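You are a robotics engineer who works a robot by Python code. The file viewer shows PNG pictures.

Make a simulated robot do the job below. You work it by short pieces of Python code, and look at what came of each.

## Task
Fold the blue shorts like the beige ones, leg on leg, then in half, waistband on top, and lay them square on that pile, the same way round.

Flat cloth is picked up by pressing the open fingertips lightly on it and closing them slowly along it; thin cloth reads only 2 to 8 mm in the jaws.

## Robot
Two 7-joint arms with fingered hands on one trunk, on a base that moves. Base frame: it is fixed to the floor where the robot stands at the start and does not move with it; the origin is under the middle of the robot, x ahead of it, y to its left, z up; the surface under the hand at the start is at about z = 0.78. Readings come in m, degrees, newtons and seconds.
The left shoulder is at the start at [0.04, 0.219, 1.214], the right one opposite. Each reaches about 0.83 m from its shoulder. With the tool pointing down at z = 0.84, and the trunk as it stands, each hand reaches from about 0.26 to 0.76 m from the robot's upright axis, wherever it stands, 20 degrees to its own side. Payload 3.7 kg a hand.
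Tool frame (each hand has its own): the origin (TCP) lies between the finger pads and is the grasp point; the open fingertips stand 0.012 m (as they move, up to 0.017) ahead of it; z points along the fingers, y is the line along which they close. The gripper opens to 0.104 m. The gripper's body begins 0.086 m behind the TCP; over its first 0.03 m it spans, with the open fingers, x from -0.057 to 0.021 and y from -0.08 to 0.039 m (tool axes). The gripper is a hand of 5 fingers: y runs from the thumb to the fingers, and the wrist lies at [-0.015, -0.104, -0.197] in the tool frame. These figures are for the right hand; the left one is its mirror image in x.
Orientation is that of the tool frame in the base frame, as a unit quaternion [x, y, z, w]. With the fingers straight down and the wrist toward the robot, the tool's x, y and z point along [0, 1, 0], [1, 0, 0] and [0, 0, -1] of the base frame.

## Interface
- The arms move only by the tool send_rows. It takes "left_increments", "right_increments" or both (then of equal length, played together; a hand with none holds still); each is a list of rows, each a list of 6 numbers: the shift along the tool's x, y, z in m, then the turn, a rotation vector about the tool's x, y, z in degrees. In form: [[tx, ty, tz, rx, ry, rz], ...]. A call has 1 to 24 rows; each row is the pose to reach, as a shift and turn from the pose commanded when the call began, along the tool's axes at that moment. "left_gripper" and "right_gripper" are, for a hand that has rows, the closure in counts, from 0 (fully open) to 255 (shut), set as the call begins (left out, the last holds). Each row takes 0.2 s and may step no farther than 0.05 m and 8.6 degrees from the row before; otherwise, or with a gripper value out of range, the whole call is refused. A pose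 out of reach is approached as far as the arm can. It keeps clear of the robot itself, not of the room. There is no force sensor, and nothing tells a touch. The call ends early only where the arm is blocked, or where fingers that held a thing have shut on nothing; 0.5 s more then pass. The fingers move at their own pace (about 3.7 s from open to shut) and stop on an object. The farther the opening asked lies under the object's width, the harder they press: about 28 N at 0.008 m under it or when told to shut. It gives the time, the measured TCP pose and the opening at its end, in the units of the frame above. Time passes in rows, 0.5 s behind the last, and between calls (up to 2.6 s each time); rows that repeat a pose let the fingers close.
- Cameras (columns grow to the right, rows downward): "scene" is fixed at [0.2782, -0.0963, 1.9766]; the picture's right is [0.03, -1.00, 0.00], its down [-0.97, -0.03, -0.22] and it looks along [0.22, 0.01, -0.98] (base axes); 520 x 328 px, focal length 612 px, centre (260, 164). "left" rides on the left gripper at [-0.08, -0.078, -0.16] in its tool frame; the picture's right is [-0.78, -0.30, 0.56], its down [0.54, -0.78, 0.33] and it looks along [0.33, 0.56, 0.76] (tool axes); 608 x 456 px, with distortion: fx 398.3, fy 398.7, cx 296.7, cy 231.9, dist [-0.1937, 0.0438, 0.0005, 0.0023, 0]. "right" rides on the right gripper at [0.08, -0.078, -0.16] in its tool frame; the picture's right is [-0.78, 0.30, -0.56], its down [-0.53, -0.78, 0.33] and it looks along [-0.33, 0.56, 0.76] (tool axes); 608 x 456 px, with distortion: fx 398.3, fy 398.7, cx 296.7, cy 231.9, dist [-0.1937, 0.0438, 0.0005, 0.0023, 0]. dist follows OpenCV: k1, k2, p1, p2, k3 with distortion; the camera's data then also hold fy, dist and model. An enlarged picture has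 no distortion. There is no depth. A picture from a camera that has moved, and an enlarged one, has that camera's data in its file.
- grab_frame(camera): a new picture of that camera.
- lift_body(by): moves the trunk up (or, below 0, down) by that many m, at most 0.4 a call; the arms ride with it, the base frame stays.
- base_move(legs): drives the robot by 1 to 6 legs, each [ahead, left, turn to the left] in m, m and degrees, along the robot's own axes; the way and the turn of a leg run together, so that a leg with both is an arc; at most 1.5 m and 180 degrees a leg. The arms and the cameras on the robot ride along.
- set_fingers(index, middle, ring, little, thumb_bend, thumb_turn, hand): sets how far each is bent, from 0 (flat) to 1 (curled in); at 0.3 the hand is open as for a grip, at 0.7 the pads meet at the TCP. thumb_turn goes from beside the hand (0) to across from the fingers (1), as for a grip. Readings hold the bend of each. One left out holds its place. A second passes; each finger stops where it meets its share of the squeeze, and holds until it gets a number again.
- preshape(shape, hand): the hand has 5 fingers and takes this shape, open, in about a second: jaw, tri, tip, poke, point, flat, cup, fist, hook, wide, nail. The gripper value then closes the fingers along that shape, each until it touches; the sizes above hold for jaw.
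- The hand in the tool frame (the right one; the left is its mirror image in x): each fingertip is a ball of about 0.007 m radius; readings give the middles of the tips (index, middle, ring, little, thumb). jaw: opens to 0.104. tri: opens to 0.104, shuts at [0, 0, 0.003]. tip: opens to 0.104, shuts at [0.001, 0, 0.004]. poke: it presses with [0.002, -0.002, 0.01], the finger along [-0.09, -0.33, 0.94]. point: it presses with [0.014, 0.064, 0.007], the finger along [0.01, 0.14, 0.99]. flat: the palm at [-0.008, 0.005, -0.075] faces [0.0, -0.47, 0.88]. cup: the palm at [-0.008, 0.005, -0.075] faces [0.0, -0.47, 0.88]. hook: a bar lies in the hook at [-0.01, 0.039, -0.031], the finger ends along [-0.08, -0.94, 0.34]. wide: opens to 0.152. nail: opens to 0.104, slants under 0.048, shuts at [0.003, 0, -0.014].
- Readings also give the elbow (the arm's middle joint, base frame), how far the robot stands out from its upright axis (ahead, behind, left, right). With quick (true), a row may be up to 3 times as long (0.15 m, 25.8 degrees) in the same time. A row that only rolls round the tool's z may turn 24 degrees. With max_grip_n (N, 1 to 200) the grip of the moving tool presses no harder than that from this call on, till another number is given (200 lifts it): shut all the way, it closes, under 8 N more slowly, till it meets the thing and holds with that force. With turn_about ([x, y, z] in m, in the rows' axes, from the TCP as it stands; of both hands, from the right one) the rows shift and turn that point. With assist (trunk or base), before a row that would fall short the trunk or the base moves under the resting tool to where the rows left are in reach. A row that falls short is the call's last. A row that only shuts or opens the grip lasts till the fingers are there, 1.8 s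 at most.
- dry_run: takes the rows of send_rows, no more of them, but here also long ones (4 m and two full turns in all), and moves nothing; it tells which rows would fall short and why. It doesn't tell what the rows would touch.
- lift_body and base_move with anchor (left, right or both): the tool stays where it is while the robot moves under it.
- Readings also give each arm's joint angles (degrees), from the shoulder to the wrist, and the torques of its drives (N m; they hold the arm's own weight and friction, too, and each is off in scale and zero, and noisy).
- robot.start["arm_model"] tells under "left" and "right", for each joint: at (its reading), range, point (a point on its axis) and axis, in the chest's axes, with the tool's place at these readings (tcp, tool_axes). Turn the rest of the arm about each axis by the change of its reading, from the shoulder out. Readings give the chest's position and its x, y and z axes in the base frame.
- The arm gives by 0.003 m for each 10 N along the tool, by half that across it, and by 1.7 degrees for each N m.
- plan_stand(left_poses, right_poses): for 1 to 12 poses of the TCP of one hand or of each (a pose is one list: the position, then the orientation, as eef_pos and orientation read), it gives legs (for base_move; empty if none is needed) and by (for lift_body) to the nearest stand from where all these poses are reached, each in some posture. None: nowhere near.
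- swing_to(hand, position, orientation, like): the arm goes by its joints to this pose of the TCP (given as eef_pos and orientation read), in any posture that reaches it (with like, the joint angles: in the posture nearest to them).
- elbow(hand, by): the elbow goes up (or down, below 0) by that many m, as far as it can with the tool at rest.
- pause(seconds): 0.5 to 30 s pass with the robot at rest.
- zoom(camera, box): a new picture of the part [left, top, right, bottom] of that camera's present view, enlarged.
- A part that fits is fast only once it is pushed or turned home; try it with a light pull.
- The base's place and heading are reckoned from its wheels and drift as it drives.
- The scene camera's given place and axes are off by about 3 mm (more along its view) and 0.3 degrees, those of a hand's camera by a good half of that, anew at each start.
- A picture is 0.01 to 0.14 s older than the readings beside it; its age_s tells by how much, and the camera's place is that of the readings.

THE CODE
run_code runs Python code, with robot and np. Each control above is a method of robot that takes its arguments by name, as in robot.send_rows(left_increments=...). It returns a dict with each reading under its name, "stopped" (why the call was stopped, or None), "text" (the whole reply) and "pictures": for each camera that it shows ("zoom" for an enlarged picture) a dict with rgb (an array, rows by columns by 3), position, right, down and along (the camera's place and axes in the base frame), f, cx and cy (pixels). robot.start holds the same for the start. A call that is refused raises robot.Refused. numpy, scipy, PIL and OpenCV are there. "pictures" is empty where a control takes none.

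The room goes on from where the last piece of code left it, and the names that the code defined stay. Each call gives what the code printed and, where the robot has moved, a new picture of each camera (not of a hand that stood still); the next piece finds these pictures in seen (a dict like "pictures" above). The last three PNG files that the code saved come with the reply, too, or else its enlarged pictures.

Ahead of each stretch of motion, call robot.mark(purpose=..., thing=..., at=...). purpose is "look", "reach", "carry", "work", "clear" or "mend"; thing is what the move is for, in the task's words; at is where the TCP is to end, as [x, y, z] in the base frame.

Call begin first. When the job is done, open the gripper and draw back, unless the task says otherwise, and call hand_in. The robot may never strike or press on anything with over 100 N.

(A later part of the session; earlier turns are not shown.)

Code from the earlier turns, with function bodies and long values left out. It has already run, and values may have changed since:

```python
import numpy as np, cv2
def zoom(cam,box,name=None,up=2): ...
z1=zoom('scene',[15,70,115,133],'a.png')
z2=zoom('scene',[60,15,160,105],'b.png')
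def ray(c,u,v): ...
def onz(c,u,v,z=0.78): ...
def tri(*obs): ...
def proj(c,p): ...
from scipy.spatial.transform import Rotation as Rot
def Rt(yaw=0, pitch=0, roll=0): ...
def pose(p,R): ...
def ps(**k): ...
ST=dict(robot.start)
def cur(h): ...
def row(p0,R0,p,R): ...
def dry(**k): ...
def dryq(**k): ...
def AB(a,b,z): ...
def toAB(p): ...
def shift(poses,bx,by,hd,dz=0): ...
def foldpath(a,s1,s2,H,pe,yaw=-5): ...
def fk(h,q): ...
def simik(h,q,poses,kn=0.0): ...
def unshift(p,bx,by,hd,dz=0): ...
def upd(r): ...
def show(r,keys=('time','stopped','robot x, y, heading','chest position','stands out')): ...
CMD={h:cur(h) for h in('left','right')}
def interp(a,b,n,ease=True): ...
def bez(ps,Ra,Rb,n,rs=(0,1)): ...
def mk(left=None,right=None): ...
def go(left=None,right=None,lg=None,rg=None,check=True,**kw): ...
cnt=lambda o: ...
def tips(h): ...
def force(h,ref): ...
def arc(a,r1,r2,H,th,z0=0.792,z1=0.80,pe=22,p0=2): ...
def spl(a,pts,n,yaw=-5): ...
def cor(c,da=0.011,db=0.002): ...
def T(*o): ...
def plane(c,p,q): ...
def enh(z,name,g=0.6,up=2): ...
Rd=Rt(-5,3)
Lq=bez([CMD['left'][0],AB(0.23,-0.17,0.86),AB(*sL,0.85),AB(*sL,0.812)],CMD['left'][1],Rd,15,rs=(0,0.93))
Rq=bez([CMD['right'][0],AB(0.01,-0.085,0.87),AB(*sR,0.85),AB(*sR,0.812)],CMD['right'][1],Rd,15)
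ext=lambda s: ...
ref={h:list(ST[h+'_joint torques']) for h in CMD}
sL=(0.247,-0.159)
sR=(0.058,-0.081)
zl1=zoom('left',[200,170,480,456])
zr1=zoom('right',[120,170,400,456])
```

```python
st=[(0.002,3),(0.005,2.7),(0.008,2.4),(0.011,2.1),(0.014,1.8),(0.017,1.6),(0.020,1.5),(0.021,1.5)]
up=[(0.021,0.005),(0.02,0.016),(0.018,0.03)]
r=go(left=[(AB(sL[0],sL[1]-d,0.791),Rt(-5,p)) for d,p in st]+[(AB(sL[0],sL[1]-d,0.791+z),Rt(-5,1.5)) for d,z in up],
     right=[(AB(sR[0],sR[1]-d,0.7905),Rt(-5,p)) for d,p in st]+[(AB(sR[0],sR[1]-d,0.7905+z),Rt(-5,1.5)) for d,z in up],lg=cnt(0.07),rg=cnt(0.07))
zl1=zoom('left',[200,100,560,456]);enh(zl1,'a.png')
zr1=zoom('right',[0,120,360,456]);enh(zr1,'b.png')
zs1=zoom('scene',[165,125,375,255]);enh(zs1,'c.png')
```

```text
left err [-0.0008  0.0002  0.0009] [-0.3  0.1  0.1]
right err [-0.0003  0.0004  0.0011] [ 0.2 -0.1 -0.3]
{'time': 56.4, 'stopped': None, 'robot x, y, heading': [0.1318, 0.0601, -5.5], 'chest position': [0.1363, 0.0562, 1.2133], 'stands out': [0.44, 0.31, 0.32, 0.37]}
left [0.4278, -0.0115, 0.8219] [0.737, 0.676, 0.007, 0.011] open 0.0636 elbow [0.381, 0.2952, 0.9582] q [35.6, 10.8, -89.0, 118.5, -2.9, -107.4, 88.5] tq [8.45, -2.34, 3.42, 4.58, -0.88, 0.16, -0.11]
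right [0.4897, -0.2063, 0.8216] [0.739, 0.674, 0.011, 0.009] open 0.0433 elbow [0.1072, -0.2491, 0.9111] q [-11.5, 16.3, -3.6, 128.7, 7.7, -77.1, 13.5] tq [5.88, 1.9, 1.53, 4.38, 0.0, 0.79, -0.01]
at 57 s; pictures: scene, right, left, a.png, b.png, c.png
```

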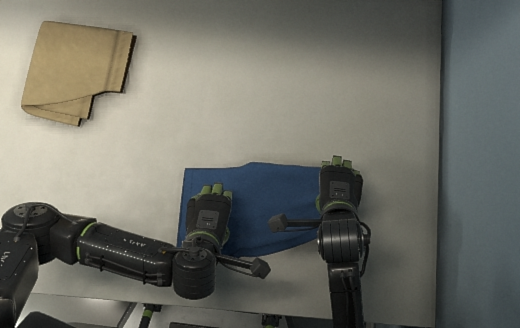

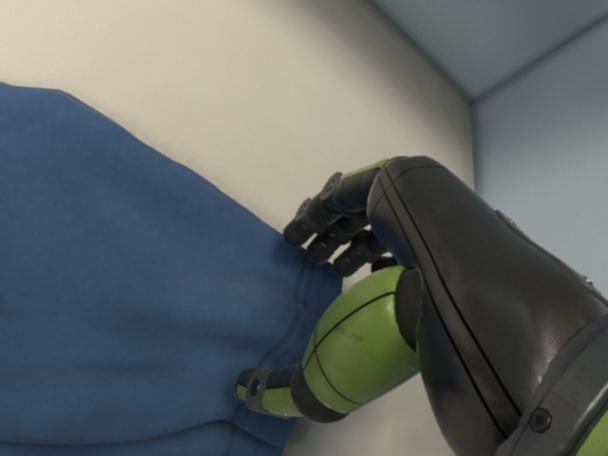

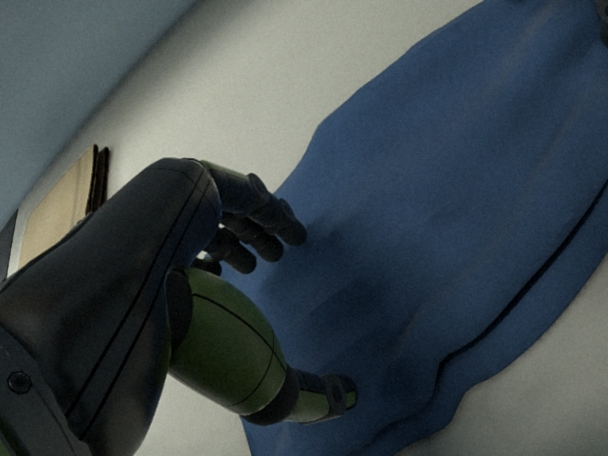

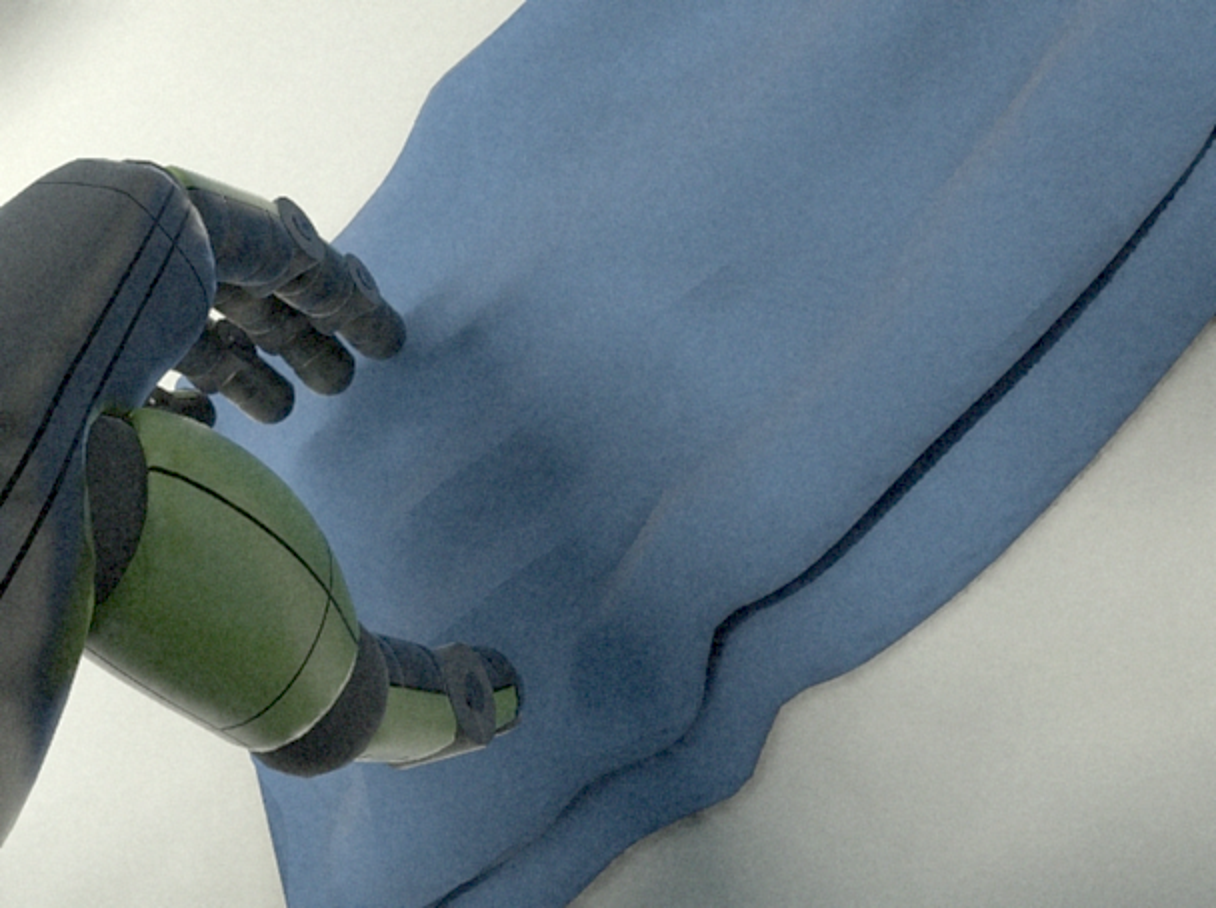

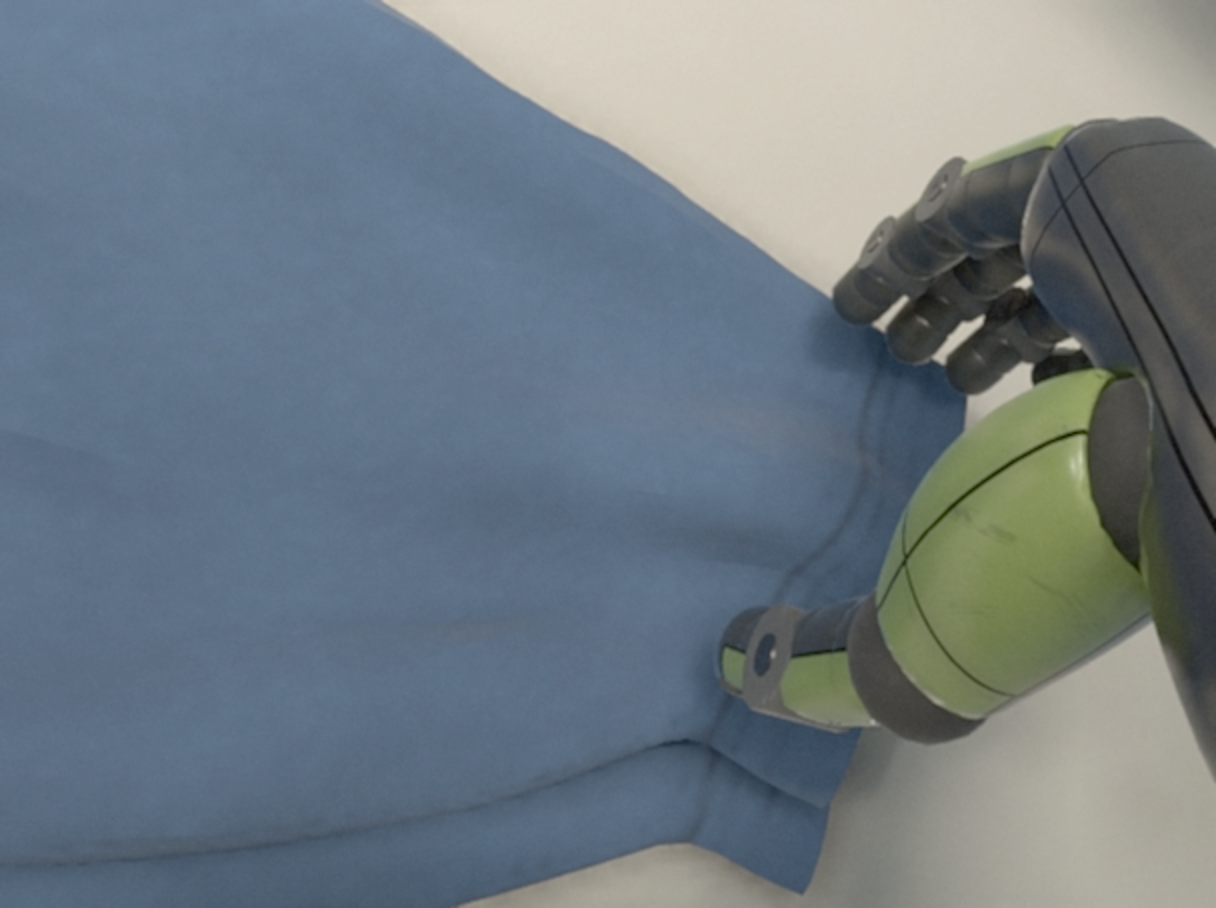

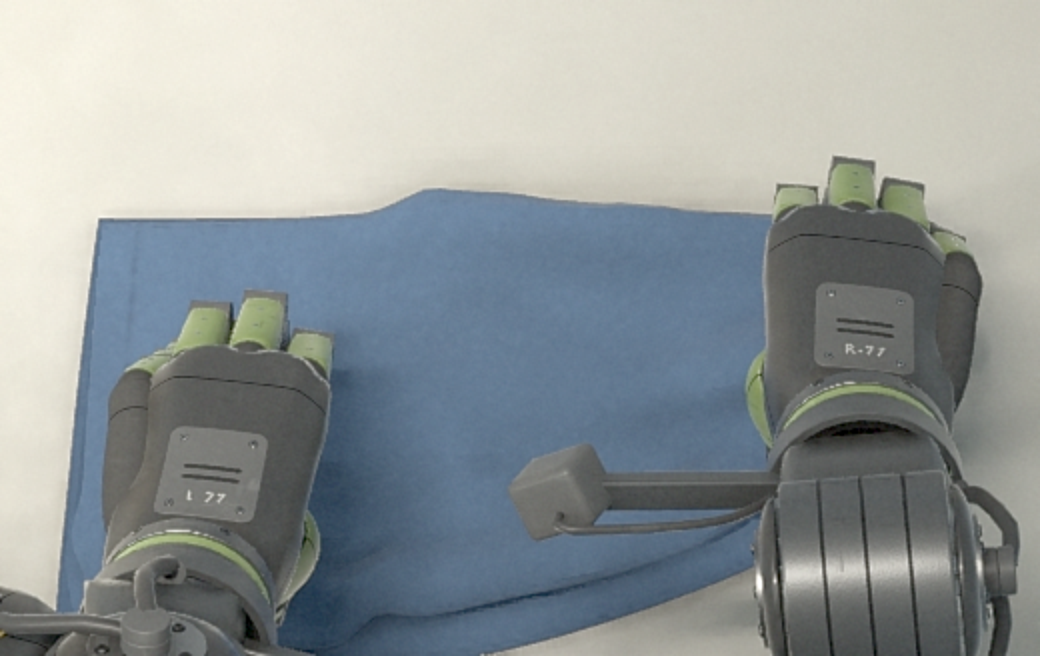

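```python
S=cor(zs1)
print(r['right_fingertips'],r['right_bend'],r['left_fingertips'])
for n,(u,v) in dict(hemIn=(99,219),crotch=(430,189),fold1=(600,203),fold2=(770,214),hemE=(60,590),topnotch=(372,617),top1=(560,585),bot1=(600,627)).items(): print(n,toAB(onz(S,u/2,v/2,0.785)))
for n,(u,v) in dict(botW=(804,893),topW=(828,806),botWb=(690,843),topWb=(695,740),farW=(966,385),farWb=(882,332)).items(): print(n,toAB(onz(zr1,u/2,v/2,0.785)))
for n,(u,v) in dict(botN=(783,705),topN=(720,625),botB=(750,778),b1=(900,632),t1=(830,560),b2=(1050,505),t2=(950,430),crotch=(432,90)).items(): print(n,toAB(onz(zl1,u/2,v/2,0.785)))
```

```text
[[0.0068, 0.0316, 0.0039], [-0.0105, 0.0322, 0.0036], [-0.0276, 0.0295, 0.0009], [-0.044, 0.0339, -0.0105], [0.0006, -0.0309, 0.0027]] [0.51, 0.51, 0.53, 0.5, 0.55, 1.0] [[-0.0061, 0.0408, 0.0041], [0.0114, 0.0412, 0.0039], [0.027, 0.0399, 0.0001], [0.0422, 0.0416, -0.0117], [-0.0007, -0.0407, 0.0028]]
hemIn [ 0.3399 -0.0757]
crotch [ 0.2091 -0.0478]
fold1 [ 0.1404 -0.0454]
fold2 [ 0.072  -0.0419]
hemE [ 0.3336 -0.2248]
topnotch [ 0.2109 -0.2208]
top1 [ 0.1394 -0.1998]
bot1 [ 0.122  -0.2142]
botW [ 0.0163 -0.1733]
topW [ 0.0162 -0.1564]
botWb [ 0.0456 -0.1722]
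topWb [ 0.0523 -0.1548]
farW [ 0.0079 -0.0378]
farWb [ 0.0406 -0.0388]
botN [ 0.2015 -0.2402]
topN [ 0.2051 -0.2227]
botB [ 0.2135 -0.2493]
b1 [ 0.1762 -0.2367]
t1 [ 0.18   -0.2204]
b2 [ 0.1431 -0.2276]
t2 [ 0.1485 -0.2085]
crotch [ 0.208  -0.0417]
at 57 s; pictures: none, as the robot has not moved
```

```python
def rel(poses,B):
    # targets as they would lie for the robot as it stands now, were it at B
    x0,y0,h0=ST['robot x, y, heading']
    return [(unshift(p,x0,y0,h0),Rot.from_euler('z',h0,degrees=True).as_matrix()@R) for p,R in shift(poses,*B)]
YL,YR=-97,83
gN=(0.186,-0.200); gF=(0.190,-0.075)
def pick(rl):
    L=[(AB(0.24,-0.19,0.85),Rt(-50,1,rl)),(AB(*gN,0.84),Rt(YL,1,rl)),(AB(*gN,0.79),Rt(YL,1,rl)),(AB(gN[0],gN[1]+0.03,0.90),Rt(YL,1,rl)),(AB(gN[0]+0.03,gN[1]+0.08,1.0),Rt(YL,1,rl))]
    R=[(AB(0.12,-0.07,0.85),Rt(40,1,-rl)),(AB(*gF,0.84),Rt(YR,1,-rl)),(AB(*gF,0.79),Rt(YR,1,-rl)),(AB(gF[0],gF[1]+0.03,0.90),Rt(YR,1,-rl)),(AB(gF[0]+0.03,gF[1]+0.08,1.0),Rt(YR,1,-rl))]
    return L,R
def place(rl):
    L=[(np.array([0.66,0.2,1.0]),Rt(YL,1,rl)),(np.array([0.683,0.39,0.83]),Rt(YL,22,rl))]
    R=[(np.array([0.785,0.185,1.0]),Rt(YR,1,-rl)),(np.array([0.807,0.375,0.83]),Rt(YR,-22,-rl))]
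    return L,R
for rl in(0,8):
  for B1,B2 in[((0.11,0.14,-5),(0.24,0.14,20)),((0.10,0.14,5),(0.24,0.14,28)),((0.08,0.14,0),(0.26,0.14,24))]:
    L,R=pick(rl);L2,R2=place(rl)
    t=dryq(left=rel(L,B1)+rel(L2,B2),right=rel(R,B1)+rel(R2,B2))
    print(rl,B1,B2,[l[:260] for l in t.split('\n') if 'fingertips' not in l])
    o=simik('right',ST['right_joint angles'],shift(R,*B1)); print(np.array([unshift(e,*B1) for q,e,n in o]).T.round(3)[1])
```

```text
0 (0.11, 0.14, -5) (0.24, 0.14, 20) ['right hand would fall short: row 7 (row 7: the arm is stretched; short by 0.022 m and 2.0 degrees; the last pose is in reach with the trunk moved by -0.15 m; with assist the robot looks for a place from which the rows are in reach)']
[-0.272 -0.255 -0.245 -0.252 -0.226]
0 (0.1, 0.14, 5) (0.24, 0.14, 28) ['left hand would fall short: row 7 (row 7: the arm is stretched; short by 0.021 m and 2.0 degrees; the last pose is in reach with the trunk moved by -0.05 m; with assist the robot looks for a place from which the rows are in reach)']
[-0.291 -0.276 -0.265 -0.274 -0.244]
0 (0.08, 0.14, 0) (0.26, 0.14, 24) ['every row is in reach']
[-0.274 -0.253 -0.243 -0.25  -0.221]
8 (0.11, 0.14, -5) (0.24, 0.14, 20) ['right hand would fall short: row 7 (row 7: the arm is stretched; short by 0.004 m and 0.0 degrees; the last pose is in reach with the trunk moved by -0.05 m; with assist the robot looks for a place from which the rows are in reach)']
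[-0.275 -0.269 -0.259 -0.268 -0.242]
8 (0.1, 0.14, 5) (0.24, 0.14, 28) ['every row is in reach']
[-0.295 -0.293 -0.281 -0.292 -0.262]
8 (0.08, 0.14, 0) (0.26, 0.14, 24) ['every row is in reach']
[-0.278 -0.269 -0.258 -0.267 -0.238]
at 57 s; pictures: scene
```

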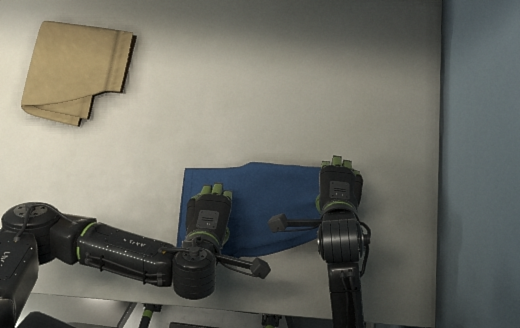

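```python
robot.mark(purpose='reach',thing='middle line of the blue shorts',at=[float(x) for x in AB(*gN,0.79)])
r=upd(robot.base_move(legs=[[-0.026,0.079,5.5]])); show(r)
CMD={h:cur(h) for h in('left','right')}
rl=5
RL,RR=Rt(YL,1.2,rl),Rt(YR,1.2,-rl)
Lq=bez([CMD['left'][0],AB(0.30,-0.2,0.85),AB(*gN,0.85),AB(*gN,0.82)],CMD['left'][1],RL,16,rs=(0,0.95))
Rq=bez([CMD['right'][0],AB(0.17,-0.08,0.84),AB(*gF,0.84),AB(*gF,0.82)],CMD['right'][1],RR,16,rs=(0,0.95))
r=go(left=Lq,right=Rq,lg=cnt(0.06),rg=cnt(0.06))
if r:
    for h in CMD: print(h,[ (toAB(t).round(3),round(t[2],4)) for t in tips(h)])
```

```text
{'time': 58.2, 'stopped': None, 'robot x, y, heading': [0.1158, 0.1366, 0.1], 'chest position': [0.1136, 0.1361, 1.2132], 'stands out': [0.45, 0.31, 0.32, 0.37]}
left [0.4104, 0.0946, 0.8219] [0.705, 0.709, 0.007, 0.011] open 0.0702 elbow [0.336, 0.3949, 0.9579] q [35.6, 10.8, -89.0, 118.4, -2.9, -107.4, 88.5] tq [8.13, -2.99, 3.5, 4.71, -0.86, 0.03, -0.09]
right [0.4894, -0.0938, 0.822] [0.708, 0.706, 0.011, 0.01] open 0.0698 elbow [0.112, -0.171, 0.9109] q [-11.5, 16.4, -3.6, 128.8, 7.7, -77.1, 13.5] tq [4.75, 2.22, 1.86, 4.0, -0.02, 0.91, -0.07]
left err [-0.0009 -0.0006 -0.0004] [ 0.1 -0.   0.1]
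right err [-0.0007  0.0003 -0.0006] [ 0.4  0.2 -0.2]
{'time': 62.5, 'stopped': None, 'robot x, y, heading': [0.1158, 0.1364, 0.1], 'chest position': [0.1153, 0.1339, 1.214], 'stands out': [0.47, 0.3, 0.27, 0.49]}
left [0.3995, -0.0711, 0.8196] [0.997, -0.06, 0.043, 0.012] open 0.0601 elbow [0.4309, 0.3271, 1.064] q [62.4, -1.6, -100.4, 92.1, 54.9, -44.6, 2.8] tq [11.38, -2.96, 6.17, 4.01, -0.23, 0.81, -0.02]
right [0.5246, -0.077, 0.8194] [0.063, 0.997, 0.011, 0.042] open 0.0597 elbow [0.2332, -0.2781, 0.9769] q [14.1, 39.2, -18.3, 101.2, 73.6, -78.1, -63.2] tq [10.79, 4.26, 3.76, 3.19, 0.55, 0.57, 0.05]
left [(array([ 0.149, -0.208]), np.float64(0.816)), (array([ 0.147, -0.19 ]), np.float64(0.8175)), (array([ 0.146, -0.175]), np.float64(0.8219)), (array([ 0.148, -0.162]), np.float64(0.8346)), (array([ 0.223, -0.2  ]), np.float64(0.8164))]
right [(array([ 0.228, -0.081]), np.float64(0.8157)), (array([ 0.227, -0.063]), np.float64(0.8178)), (array([ 0.228, -0.047]), np.float64(0.8234)), (array([ 0.227, -0.034]), np.float64(0.8357)), (array([ 0.153, -0.077]), np.float64(0.8153))]
at 63 s; pictures: scene, right, left
```

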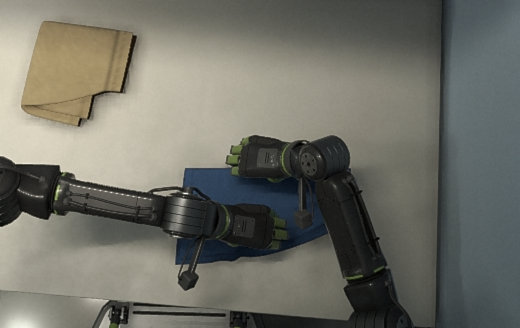

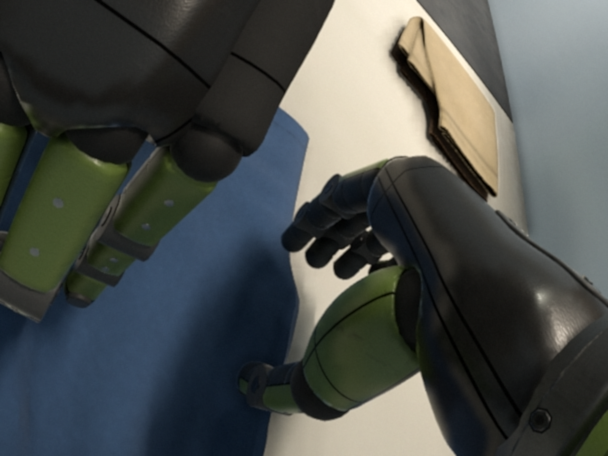

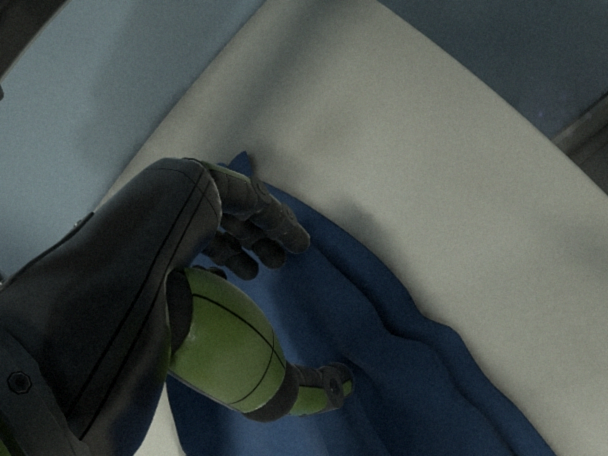

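```python
Lc,Rc=seen['left'],seen['right']
for n,(u,v) in dict(botN=(420,314),topN=(390,333),wCorner=(245,151),t=(345,275),t2=(305,238),b=(375,257)).items(): print(n,toAB(onz(Lc,u,v,0.785)))
for n,(u,v) in dict(hemIn=(309,137),crotch=(298,297),f=(275,400)).items(): print(n,toAB(onz(Rc,u,v,0.786)))
zl1=zoom('left',[220,140,520,440]);enh(zl1,'a.png')
zp=zoom('right',[370,5,520,210]);enh(zp,'b.png',1)
Rp=zp
```

```text
botN [ 0.2062 -0.2399]
topN [ 0.2063 -0.2215]
wCorner [ 0.0168 -0.1783]
t [ 0.164  -0.2124]
t2 [ 0.1256 -0.1981]
b [ 0.1659 -0.233 ]
hemIn [ 0.3358 -0.0799]
crotch [ 0.2158 -0.05  ]
f [ 0.1536 -0.0458]
at 63 s; pictures: a.png, b.png
```

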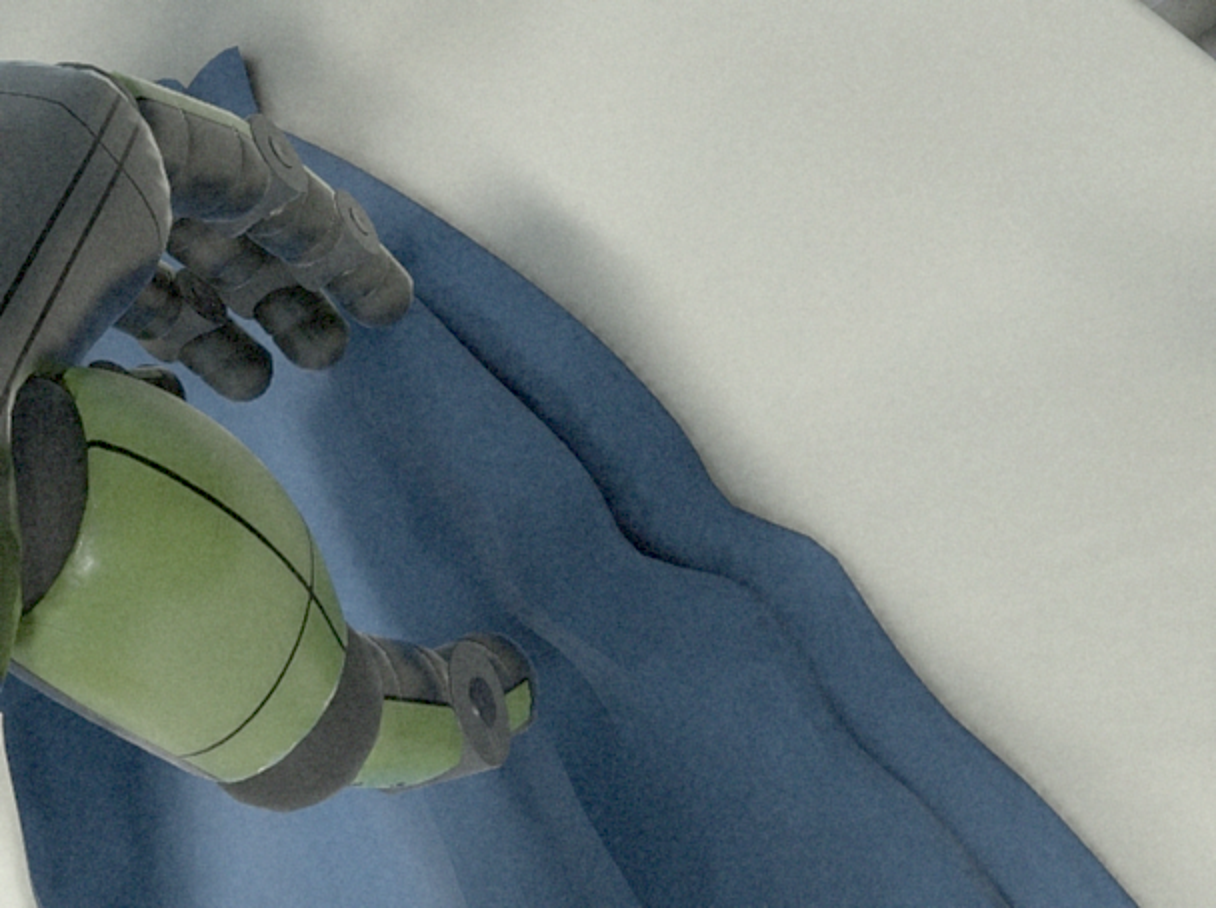

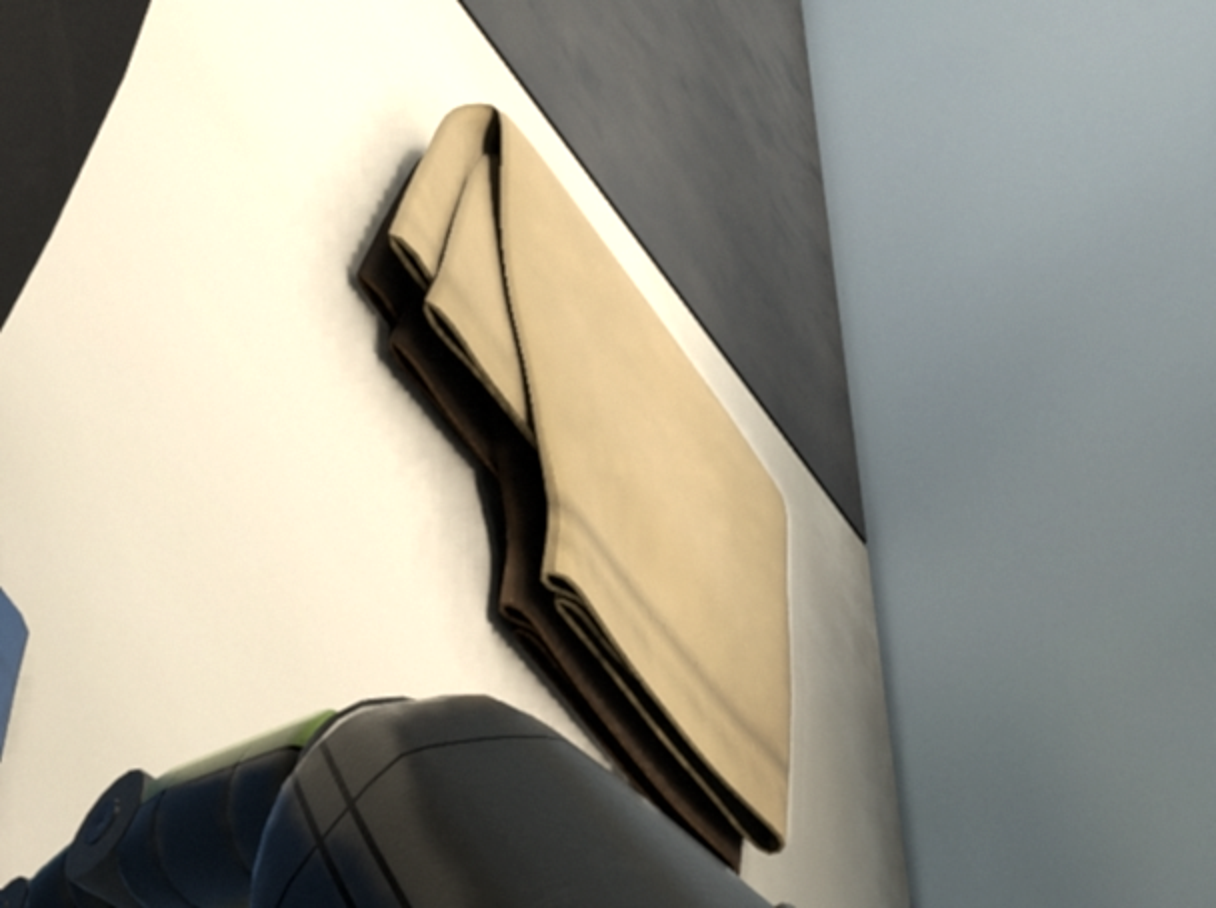

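```python
z1c,z2c=cor(z1),cor(z2)
for n,o in dict(wNear=((z2c,593/2,558/2),(Rp,543/2,573/2)),wFar=((z2c,688/2,129/2),(Rp,785/2,838/2)),foldFar=((z2c,35/2,48/2),(Rp,785/2,495/2)),foldNear=((z1c,66/2,368/2),(Rp,499/2,108/2)),hem1=((z1c,750/2,511/2),(Rp,425/2,302/2)),hem2=((z1c,650/2,586/2),(Rp,389/2,235/2))).items(): print(n,tri(*o))
ref={h:list(ST[h+'_joint torques']) for h in CMD}
gN=(0.189,-0.191); gF=(0.191,-0.073)
r=go(left=[(AB(*gN,z),RL) for z in(0.811,0.80,0.793,0.79)],right=[(AB(*gF,z),RR) for z in(0.811,0.80,0.793,0.7895)])
if r:
  for h in CMD: print(h,force(h,ref[h]),r[h+'_fingertips'],[round(t[2],4) for t in tips(h)])
```

```text
wNear (array([0.6901, 0.2119, 0.7959]), [0.0005, 0.0005])
wFar (array([0.8174, 0.1949, 0.7994]), [0.0002, 0.0002])
foldFar (array([0.8375, 0.3799, 0.8031]), [0.0033, 0.0033])
foldNear (array([0.6535, 0.4056, 0.8029]), [0.0017, 0.0017])
hem1 (array([0.6296, 0.2727, 0.7974]), [0.0007, 0.0007])
hem2 (array([0.6147, 0.2914, 0.795 ]), [0.0007, 0.0007])
left err [-0.0012 -0.0011  0.0016] [ 0.1 -0.  -0. ]
right err [-0.0008  0.0005  0.0022] [ 0.1  0.  -0.2]
{'time': 63.8, 'stopped': None, 'robot x, y, heading': [0.1158, 0.1364, 0.1], 'chest position': [0.1138, 0.1346, 1.2139], 'stands out': [0.47, 0.31, 0.27, 0.48]}
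left [0.4084, -0.0694, 0.7916] [0.997, -0.061, 0.043, 0.012] open 0.0601 elbow [0.4182, 0.3281, 1.0421] q [57.5, -1.4, -98.9, 86.9, 55.0, -43.3, -4.0] tq [10.65, -2.81, 4.73, 2.86, -0.06, 0.39, -0.11]
right [0.5266, -0.0759, 0.7917] [0.063, 0.997, 0.009, 0.044] open 0.0597 elbow [0.2309, -0.2711, 0.9702] q [13.5, 37.5, -19.7, 97.1, 72.2, -75.4, -66.8] tq [8.89, 4.47, 2.74, 0.89, 0.1, 0.28, -0.05]
left (array([-0.73,  0.15, -1.44, -1.15,  0.17, -0.42, -0.09]), 3.4) [[-0.0066, 0.0368, 0.0037], [0.0114, 0.0375, 0.0038], [0.0273, 0.038, 0.0008], [0.0413, 0.036, -0.0108], [-0.0005, -0.0377, 0.0025]] [np.float64(0.788), np.float64(0.7895), np.float64(0.7939), np.float64(0.8066), np.float64(0.7884)]
right (array([-1.9 ,  0.21, -1.02, -2.3 , -0.45, -0.29, -0.1 ]), 5.9) [[0.0067, 0.0376, 0.0042], [-0.011, 0.0376, 0.0035], [-0.0277, 0.0386, -0.0007], [-0.0415, 0.0384, -0.0119], [0.0, -0.0377, 0.0031]] [np.float64(0.7878), np.float64(0.79), np.float64(0.7957), np.float64(0.808), np.float64(0.7877)]
at 64 s; pictures: scene, right, left
```

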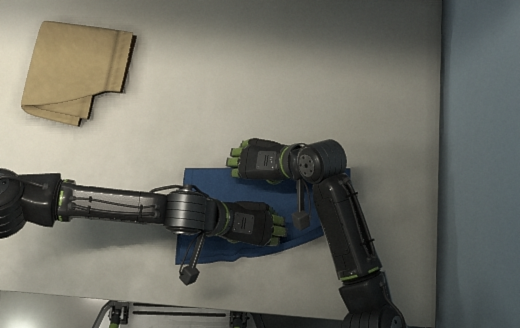

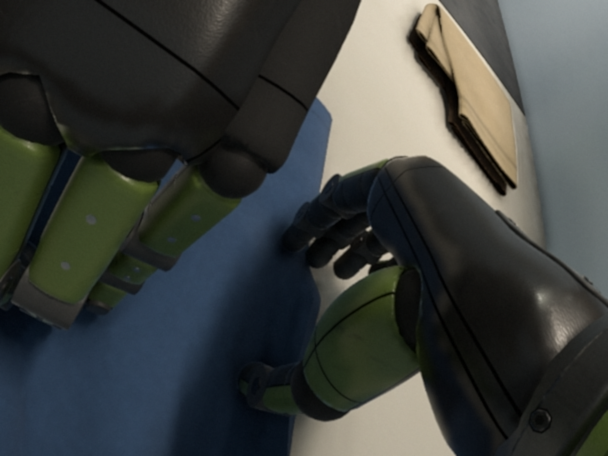

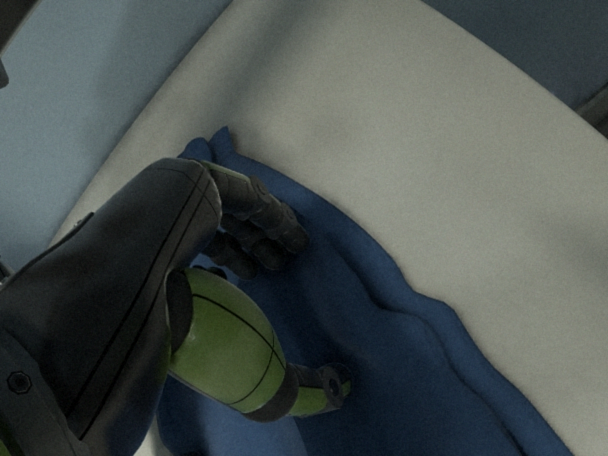

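```python
robot.mark(purpose='work',thing='fold the blue shorts in half',at=[float(x) for x in AB(*gN,0.79)])
n=11
r=go(left=[(AB(*gN,0.788),RL)]*n,right=[(AB(*gF,0.7885),RR)]*n,lg=255,rg=255)
for h in CMD: print(h,force(h,ref[h]),r[h+'_fingertips'],r[h+'_bend'])
zl1=zoom('left',[220,140,520,440]);enh(zl1,'a.png')
zr1=zoom('right',[120,130,420,430]);enh(zr1,'b.png')
zs1=zoom('scene',[165,135,375,275]);enh(zs1,'c.png')
```

```text
left err [-0.0012 -0.003   0.0037] [-0.1 -0.1  0.1]
right err [-0.0003  0.0009  0.003 ] [ 0.3  0.  -0.2]
{'time': 66.5, 'stopped': None, 'robot x, y, heading': [0.1158, 0.1364, 0.1], 'chest position': [0.1139, 0.1347, 1.2138], 'stands out': [0.47, 0.31, 0.27, 0.48]}
left [0.4084, -0.0713, 0.7917] [0.997, -0.06, 0.044, 0.014] open 0.0172 elbow [0.4181, 0.3271, 1.0411] q [57.4, -1.6, -98.8, 86.7, 55.0, -43.0, -4.2] tq [9.41, -1.33, 2.58, 2.16, -0.01, -0.51, -0.05]
right [0.5271, -0.0755, 0.7915] [0.063, 0.997, 0.01, 0.044] open 0.0129 elbow [0.2309, -0.2711, 0.9702] q [13.5, 37.5, -19.7, 96.9, 72.4, -75.4, -66.9] tq [7.91, 4.91, 2.65, 0.63, -0.05, 0.16, -0.11]
left (array([-1.97,  1.63, -3.59, -1.85,  0.22, -1.32, -0.03]), 9.0) [[-0.0067, 0.0062, 0.0039], [0.0112, 0.0013, 0.0037], [0.0271, 0.001, 0.0], [0.0421, 0.0432, -0.0123], [0.0014, -0.0335, 0.0032]] [0.7, 0.71, 0.72, 0.44, 0.57, 1.0]
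right (array([-2.88,  0.65, -1.11, -2.56, -0.6 , -0.41, -0.16]), 7.7) [[0.0058, 0.0028, 0.0034], [-0.0107, -0.0018, 0.0035], [-0.0272, -0.0005, 0.0002], [-0.0422, 0.0022, -0.0115], [-0.0007, -0.0368, 0.0033]] [0.71, 0.72, 0.72, 0.72, 0.55, 1.0]
at 68 s; pictures: scene, right, left, a.png, b.png, c.png
```

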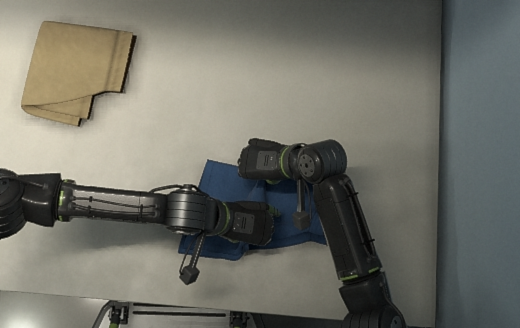

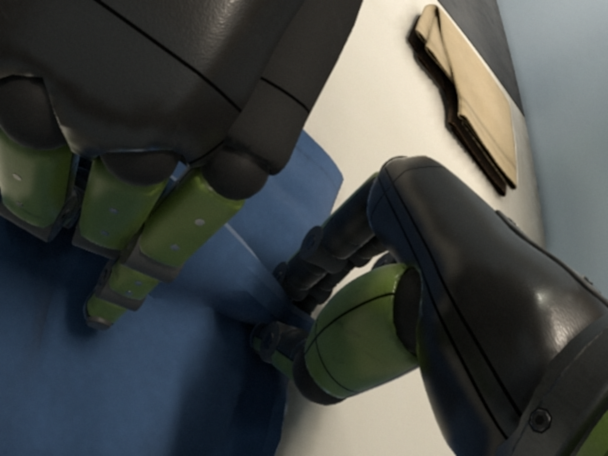

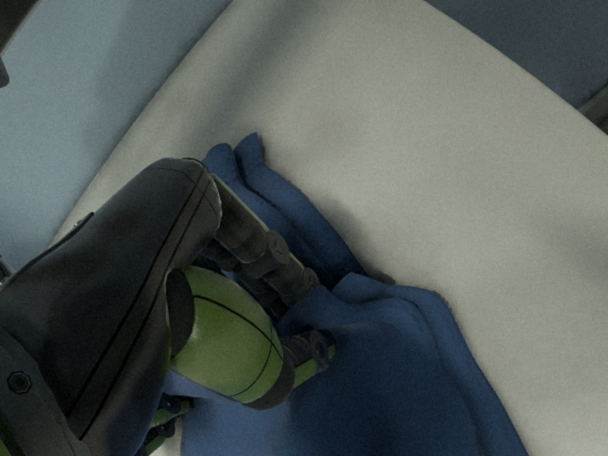

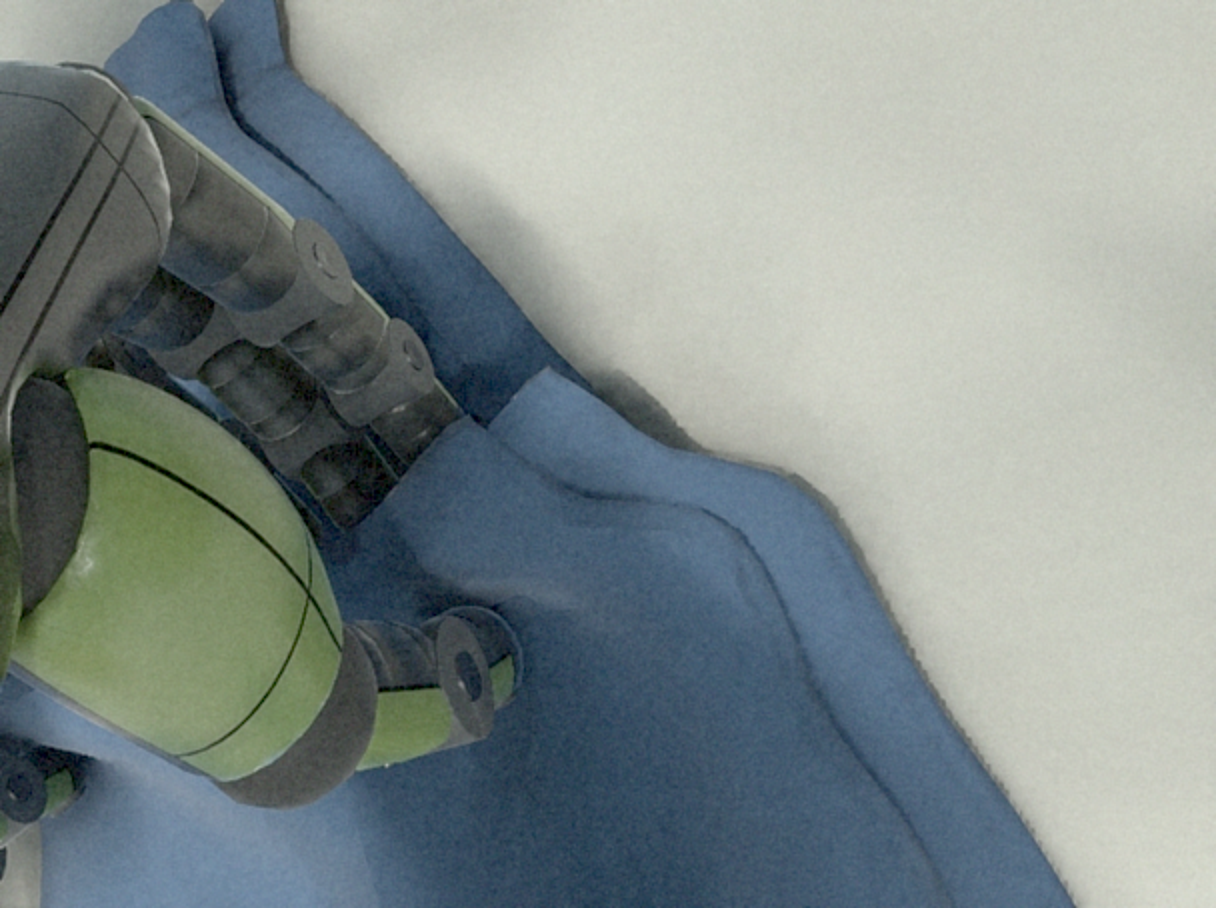

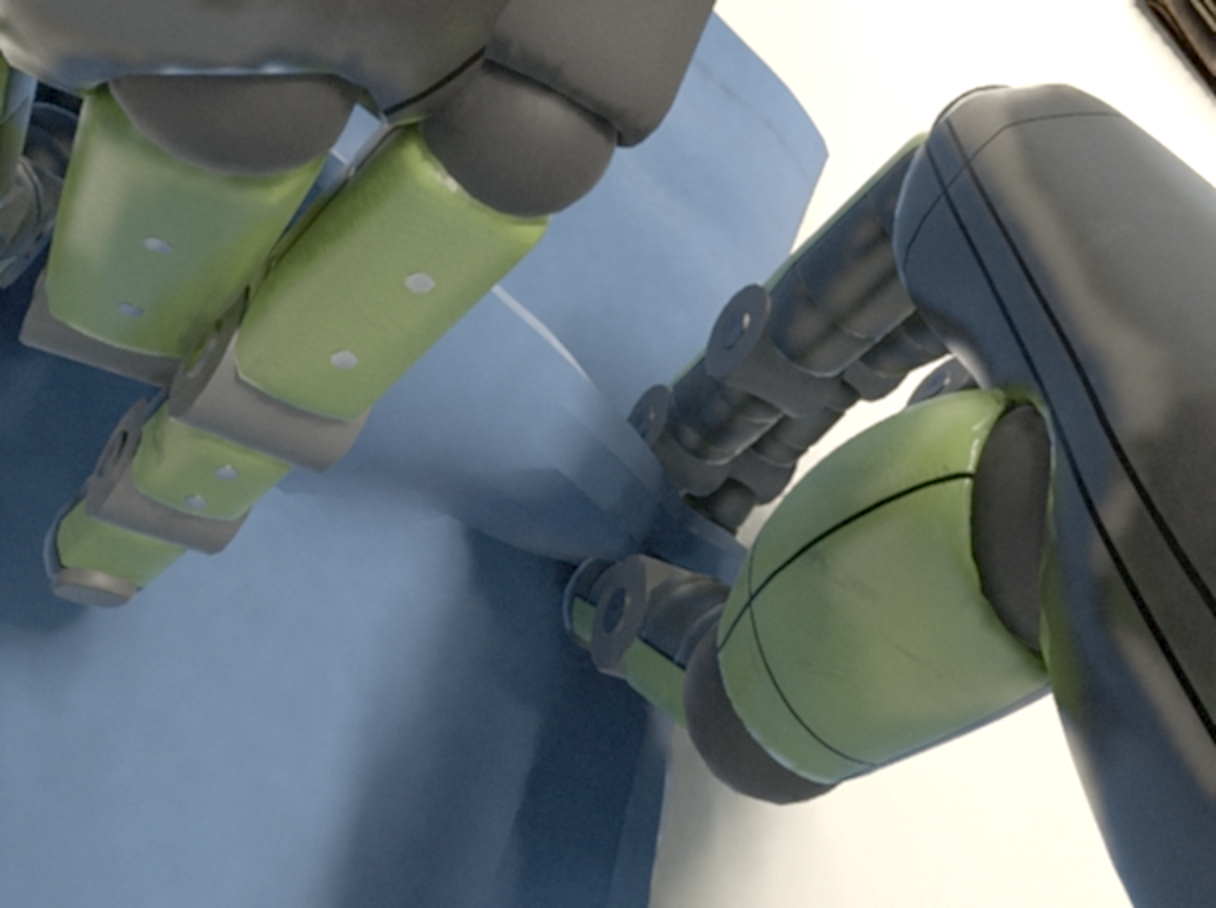

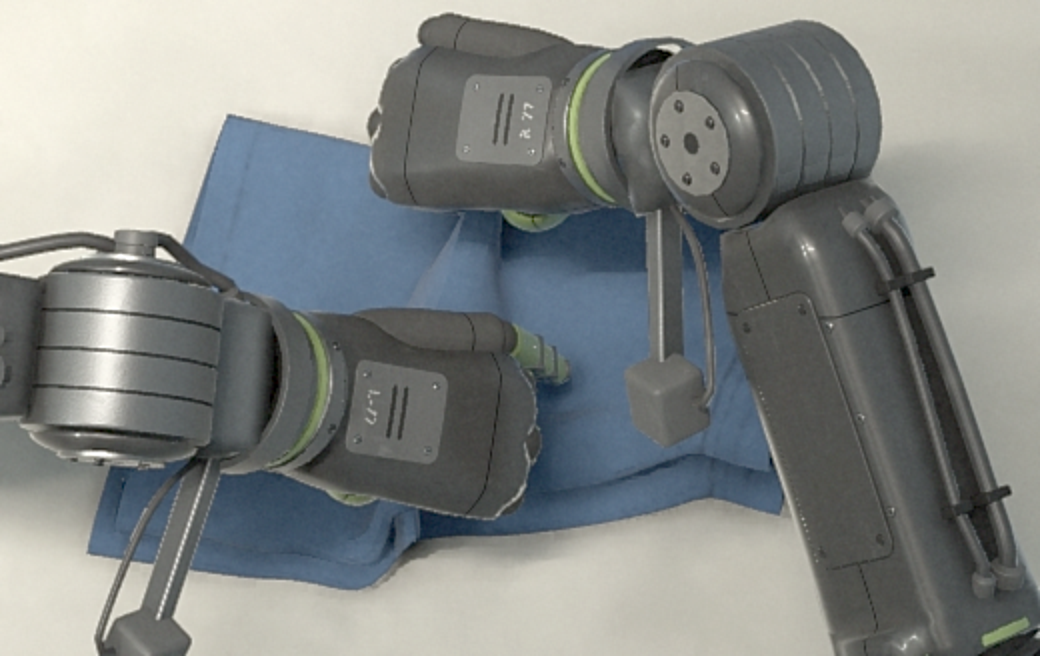

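```python
zz=[0.7895,0.7905,0.791,0.7915,0.7915,0.7915]
r=go(left=[(AB(*gN,z+0.0003),RL) for z in zz],right=[(AB(*gF,z),RR) for z in zz],lg=255,rg=255)
for h in CMD: print(h,force(h,ref[h]),r[h+'_fingertips'],r[h+'_bend'])
zl1=zoom('left',[220,140,520,440]);enh(zl1,'a.png')
zr1=zoom('right',[120,130,420,430]);enh(zr1,'b.png')
```

```text
left err [-0.0006 -0.001   0.0006] [ 0.2 -0.1 -0. ]
right err [-0.001   0.0005  0.0007] [ 0.3  0.1 -0.2]
{'time': 69.1, 'stopped': None, 'robot x, y, heading': [0.1158, 0.1364, 0.1], 'chest position': [0.1147, 0.1343, 1.2137], 'stands out': [0.47, 0.31, 0.27, 0.49]}
left [0.409, -0.0693, 0.7924] [0.997, -0.061, 0.044, 0.011] open 0.0004 elbow [0.4182, 0.3279, 1.0421] q [57.6, -1.3, -98.8, 87.1, 55.0, -43.4, -4.0] tq [10.22, -3.49, 4.81, 3.56, 0.09, 0.52, -0.01]
right [0.5264, -0.0759, 0.7922] [0.063, 0.997, 0.01, 0.043] open 0.0 elbow [0.2309, -0.2711, 0.9702] q [13.4, 37.6, -19.5, 97.2, 72.5, -75.5, -66.8] tq [9.45, 4.74, 3.23, 1.89, 0.26, 0.42, -0.08]
left (array([-1.16, -0.53, -1.36, -0.45,  0.32, -0.29,  0.01]), 2.6) [[-0.0066, -0.0018, 0.0019], [0.0098, 0.0003, 0.0045], [0.0271, 0.0003, -0.0001], [0.042, 0.0393, -0.0124], [0.0009, -0.0198, 0.0023]] [0.71, 0.72, 0.72, 0.45, 0.58, 1.0]
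right (array([-1.34,  0.48, -0.53, -1.3 , -0.29, -0.15, -0.13]), 3.7) [[0.0064, 0.0008, 0.0031], [-0.0084, 0.0002, 0.0042], [-0.0272, -0.0005, 0.0002], [-0.0417, 0.0005, -0.011], [0.0008, -0.0183, 0.0025]] [0.71, 0.71, 0.72, 0.72, 0.59, 1.0]
at 69 s; pictures: scene, a.png, b.png
```

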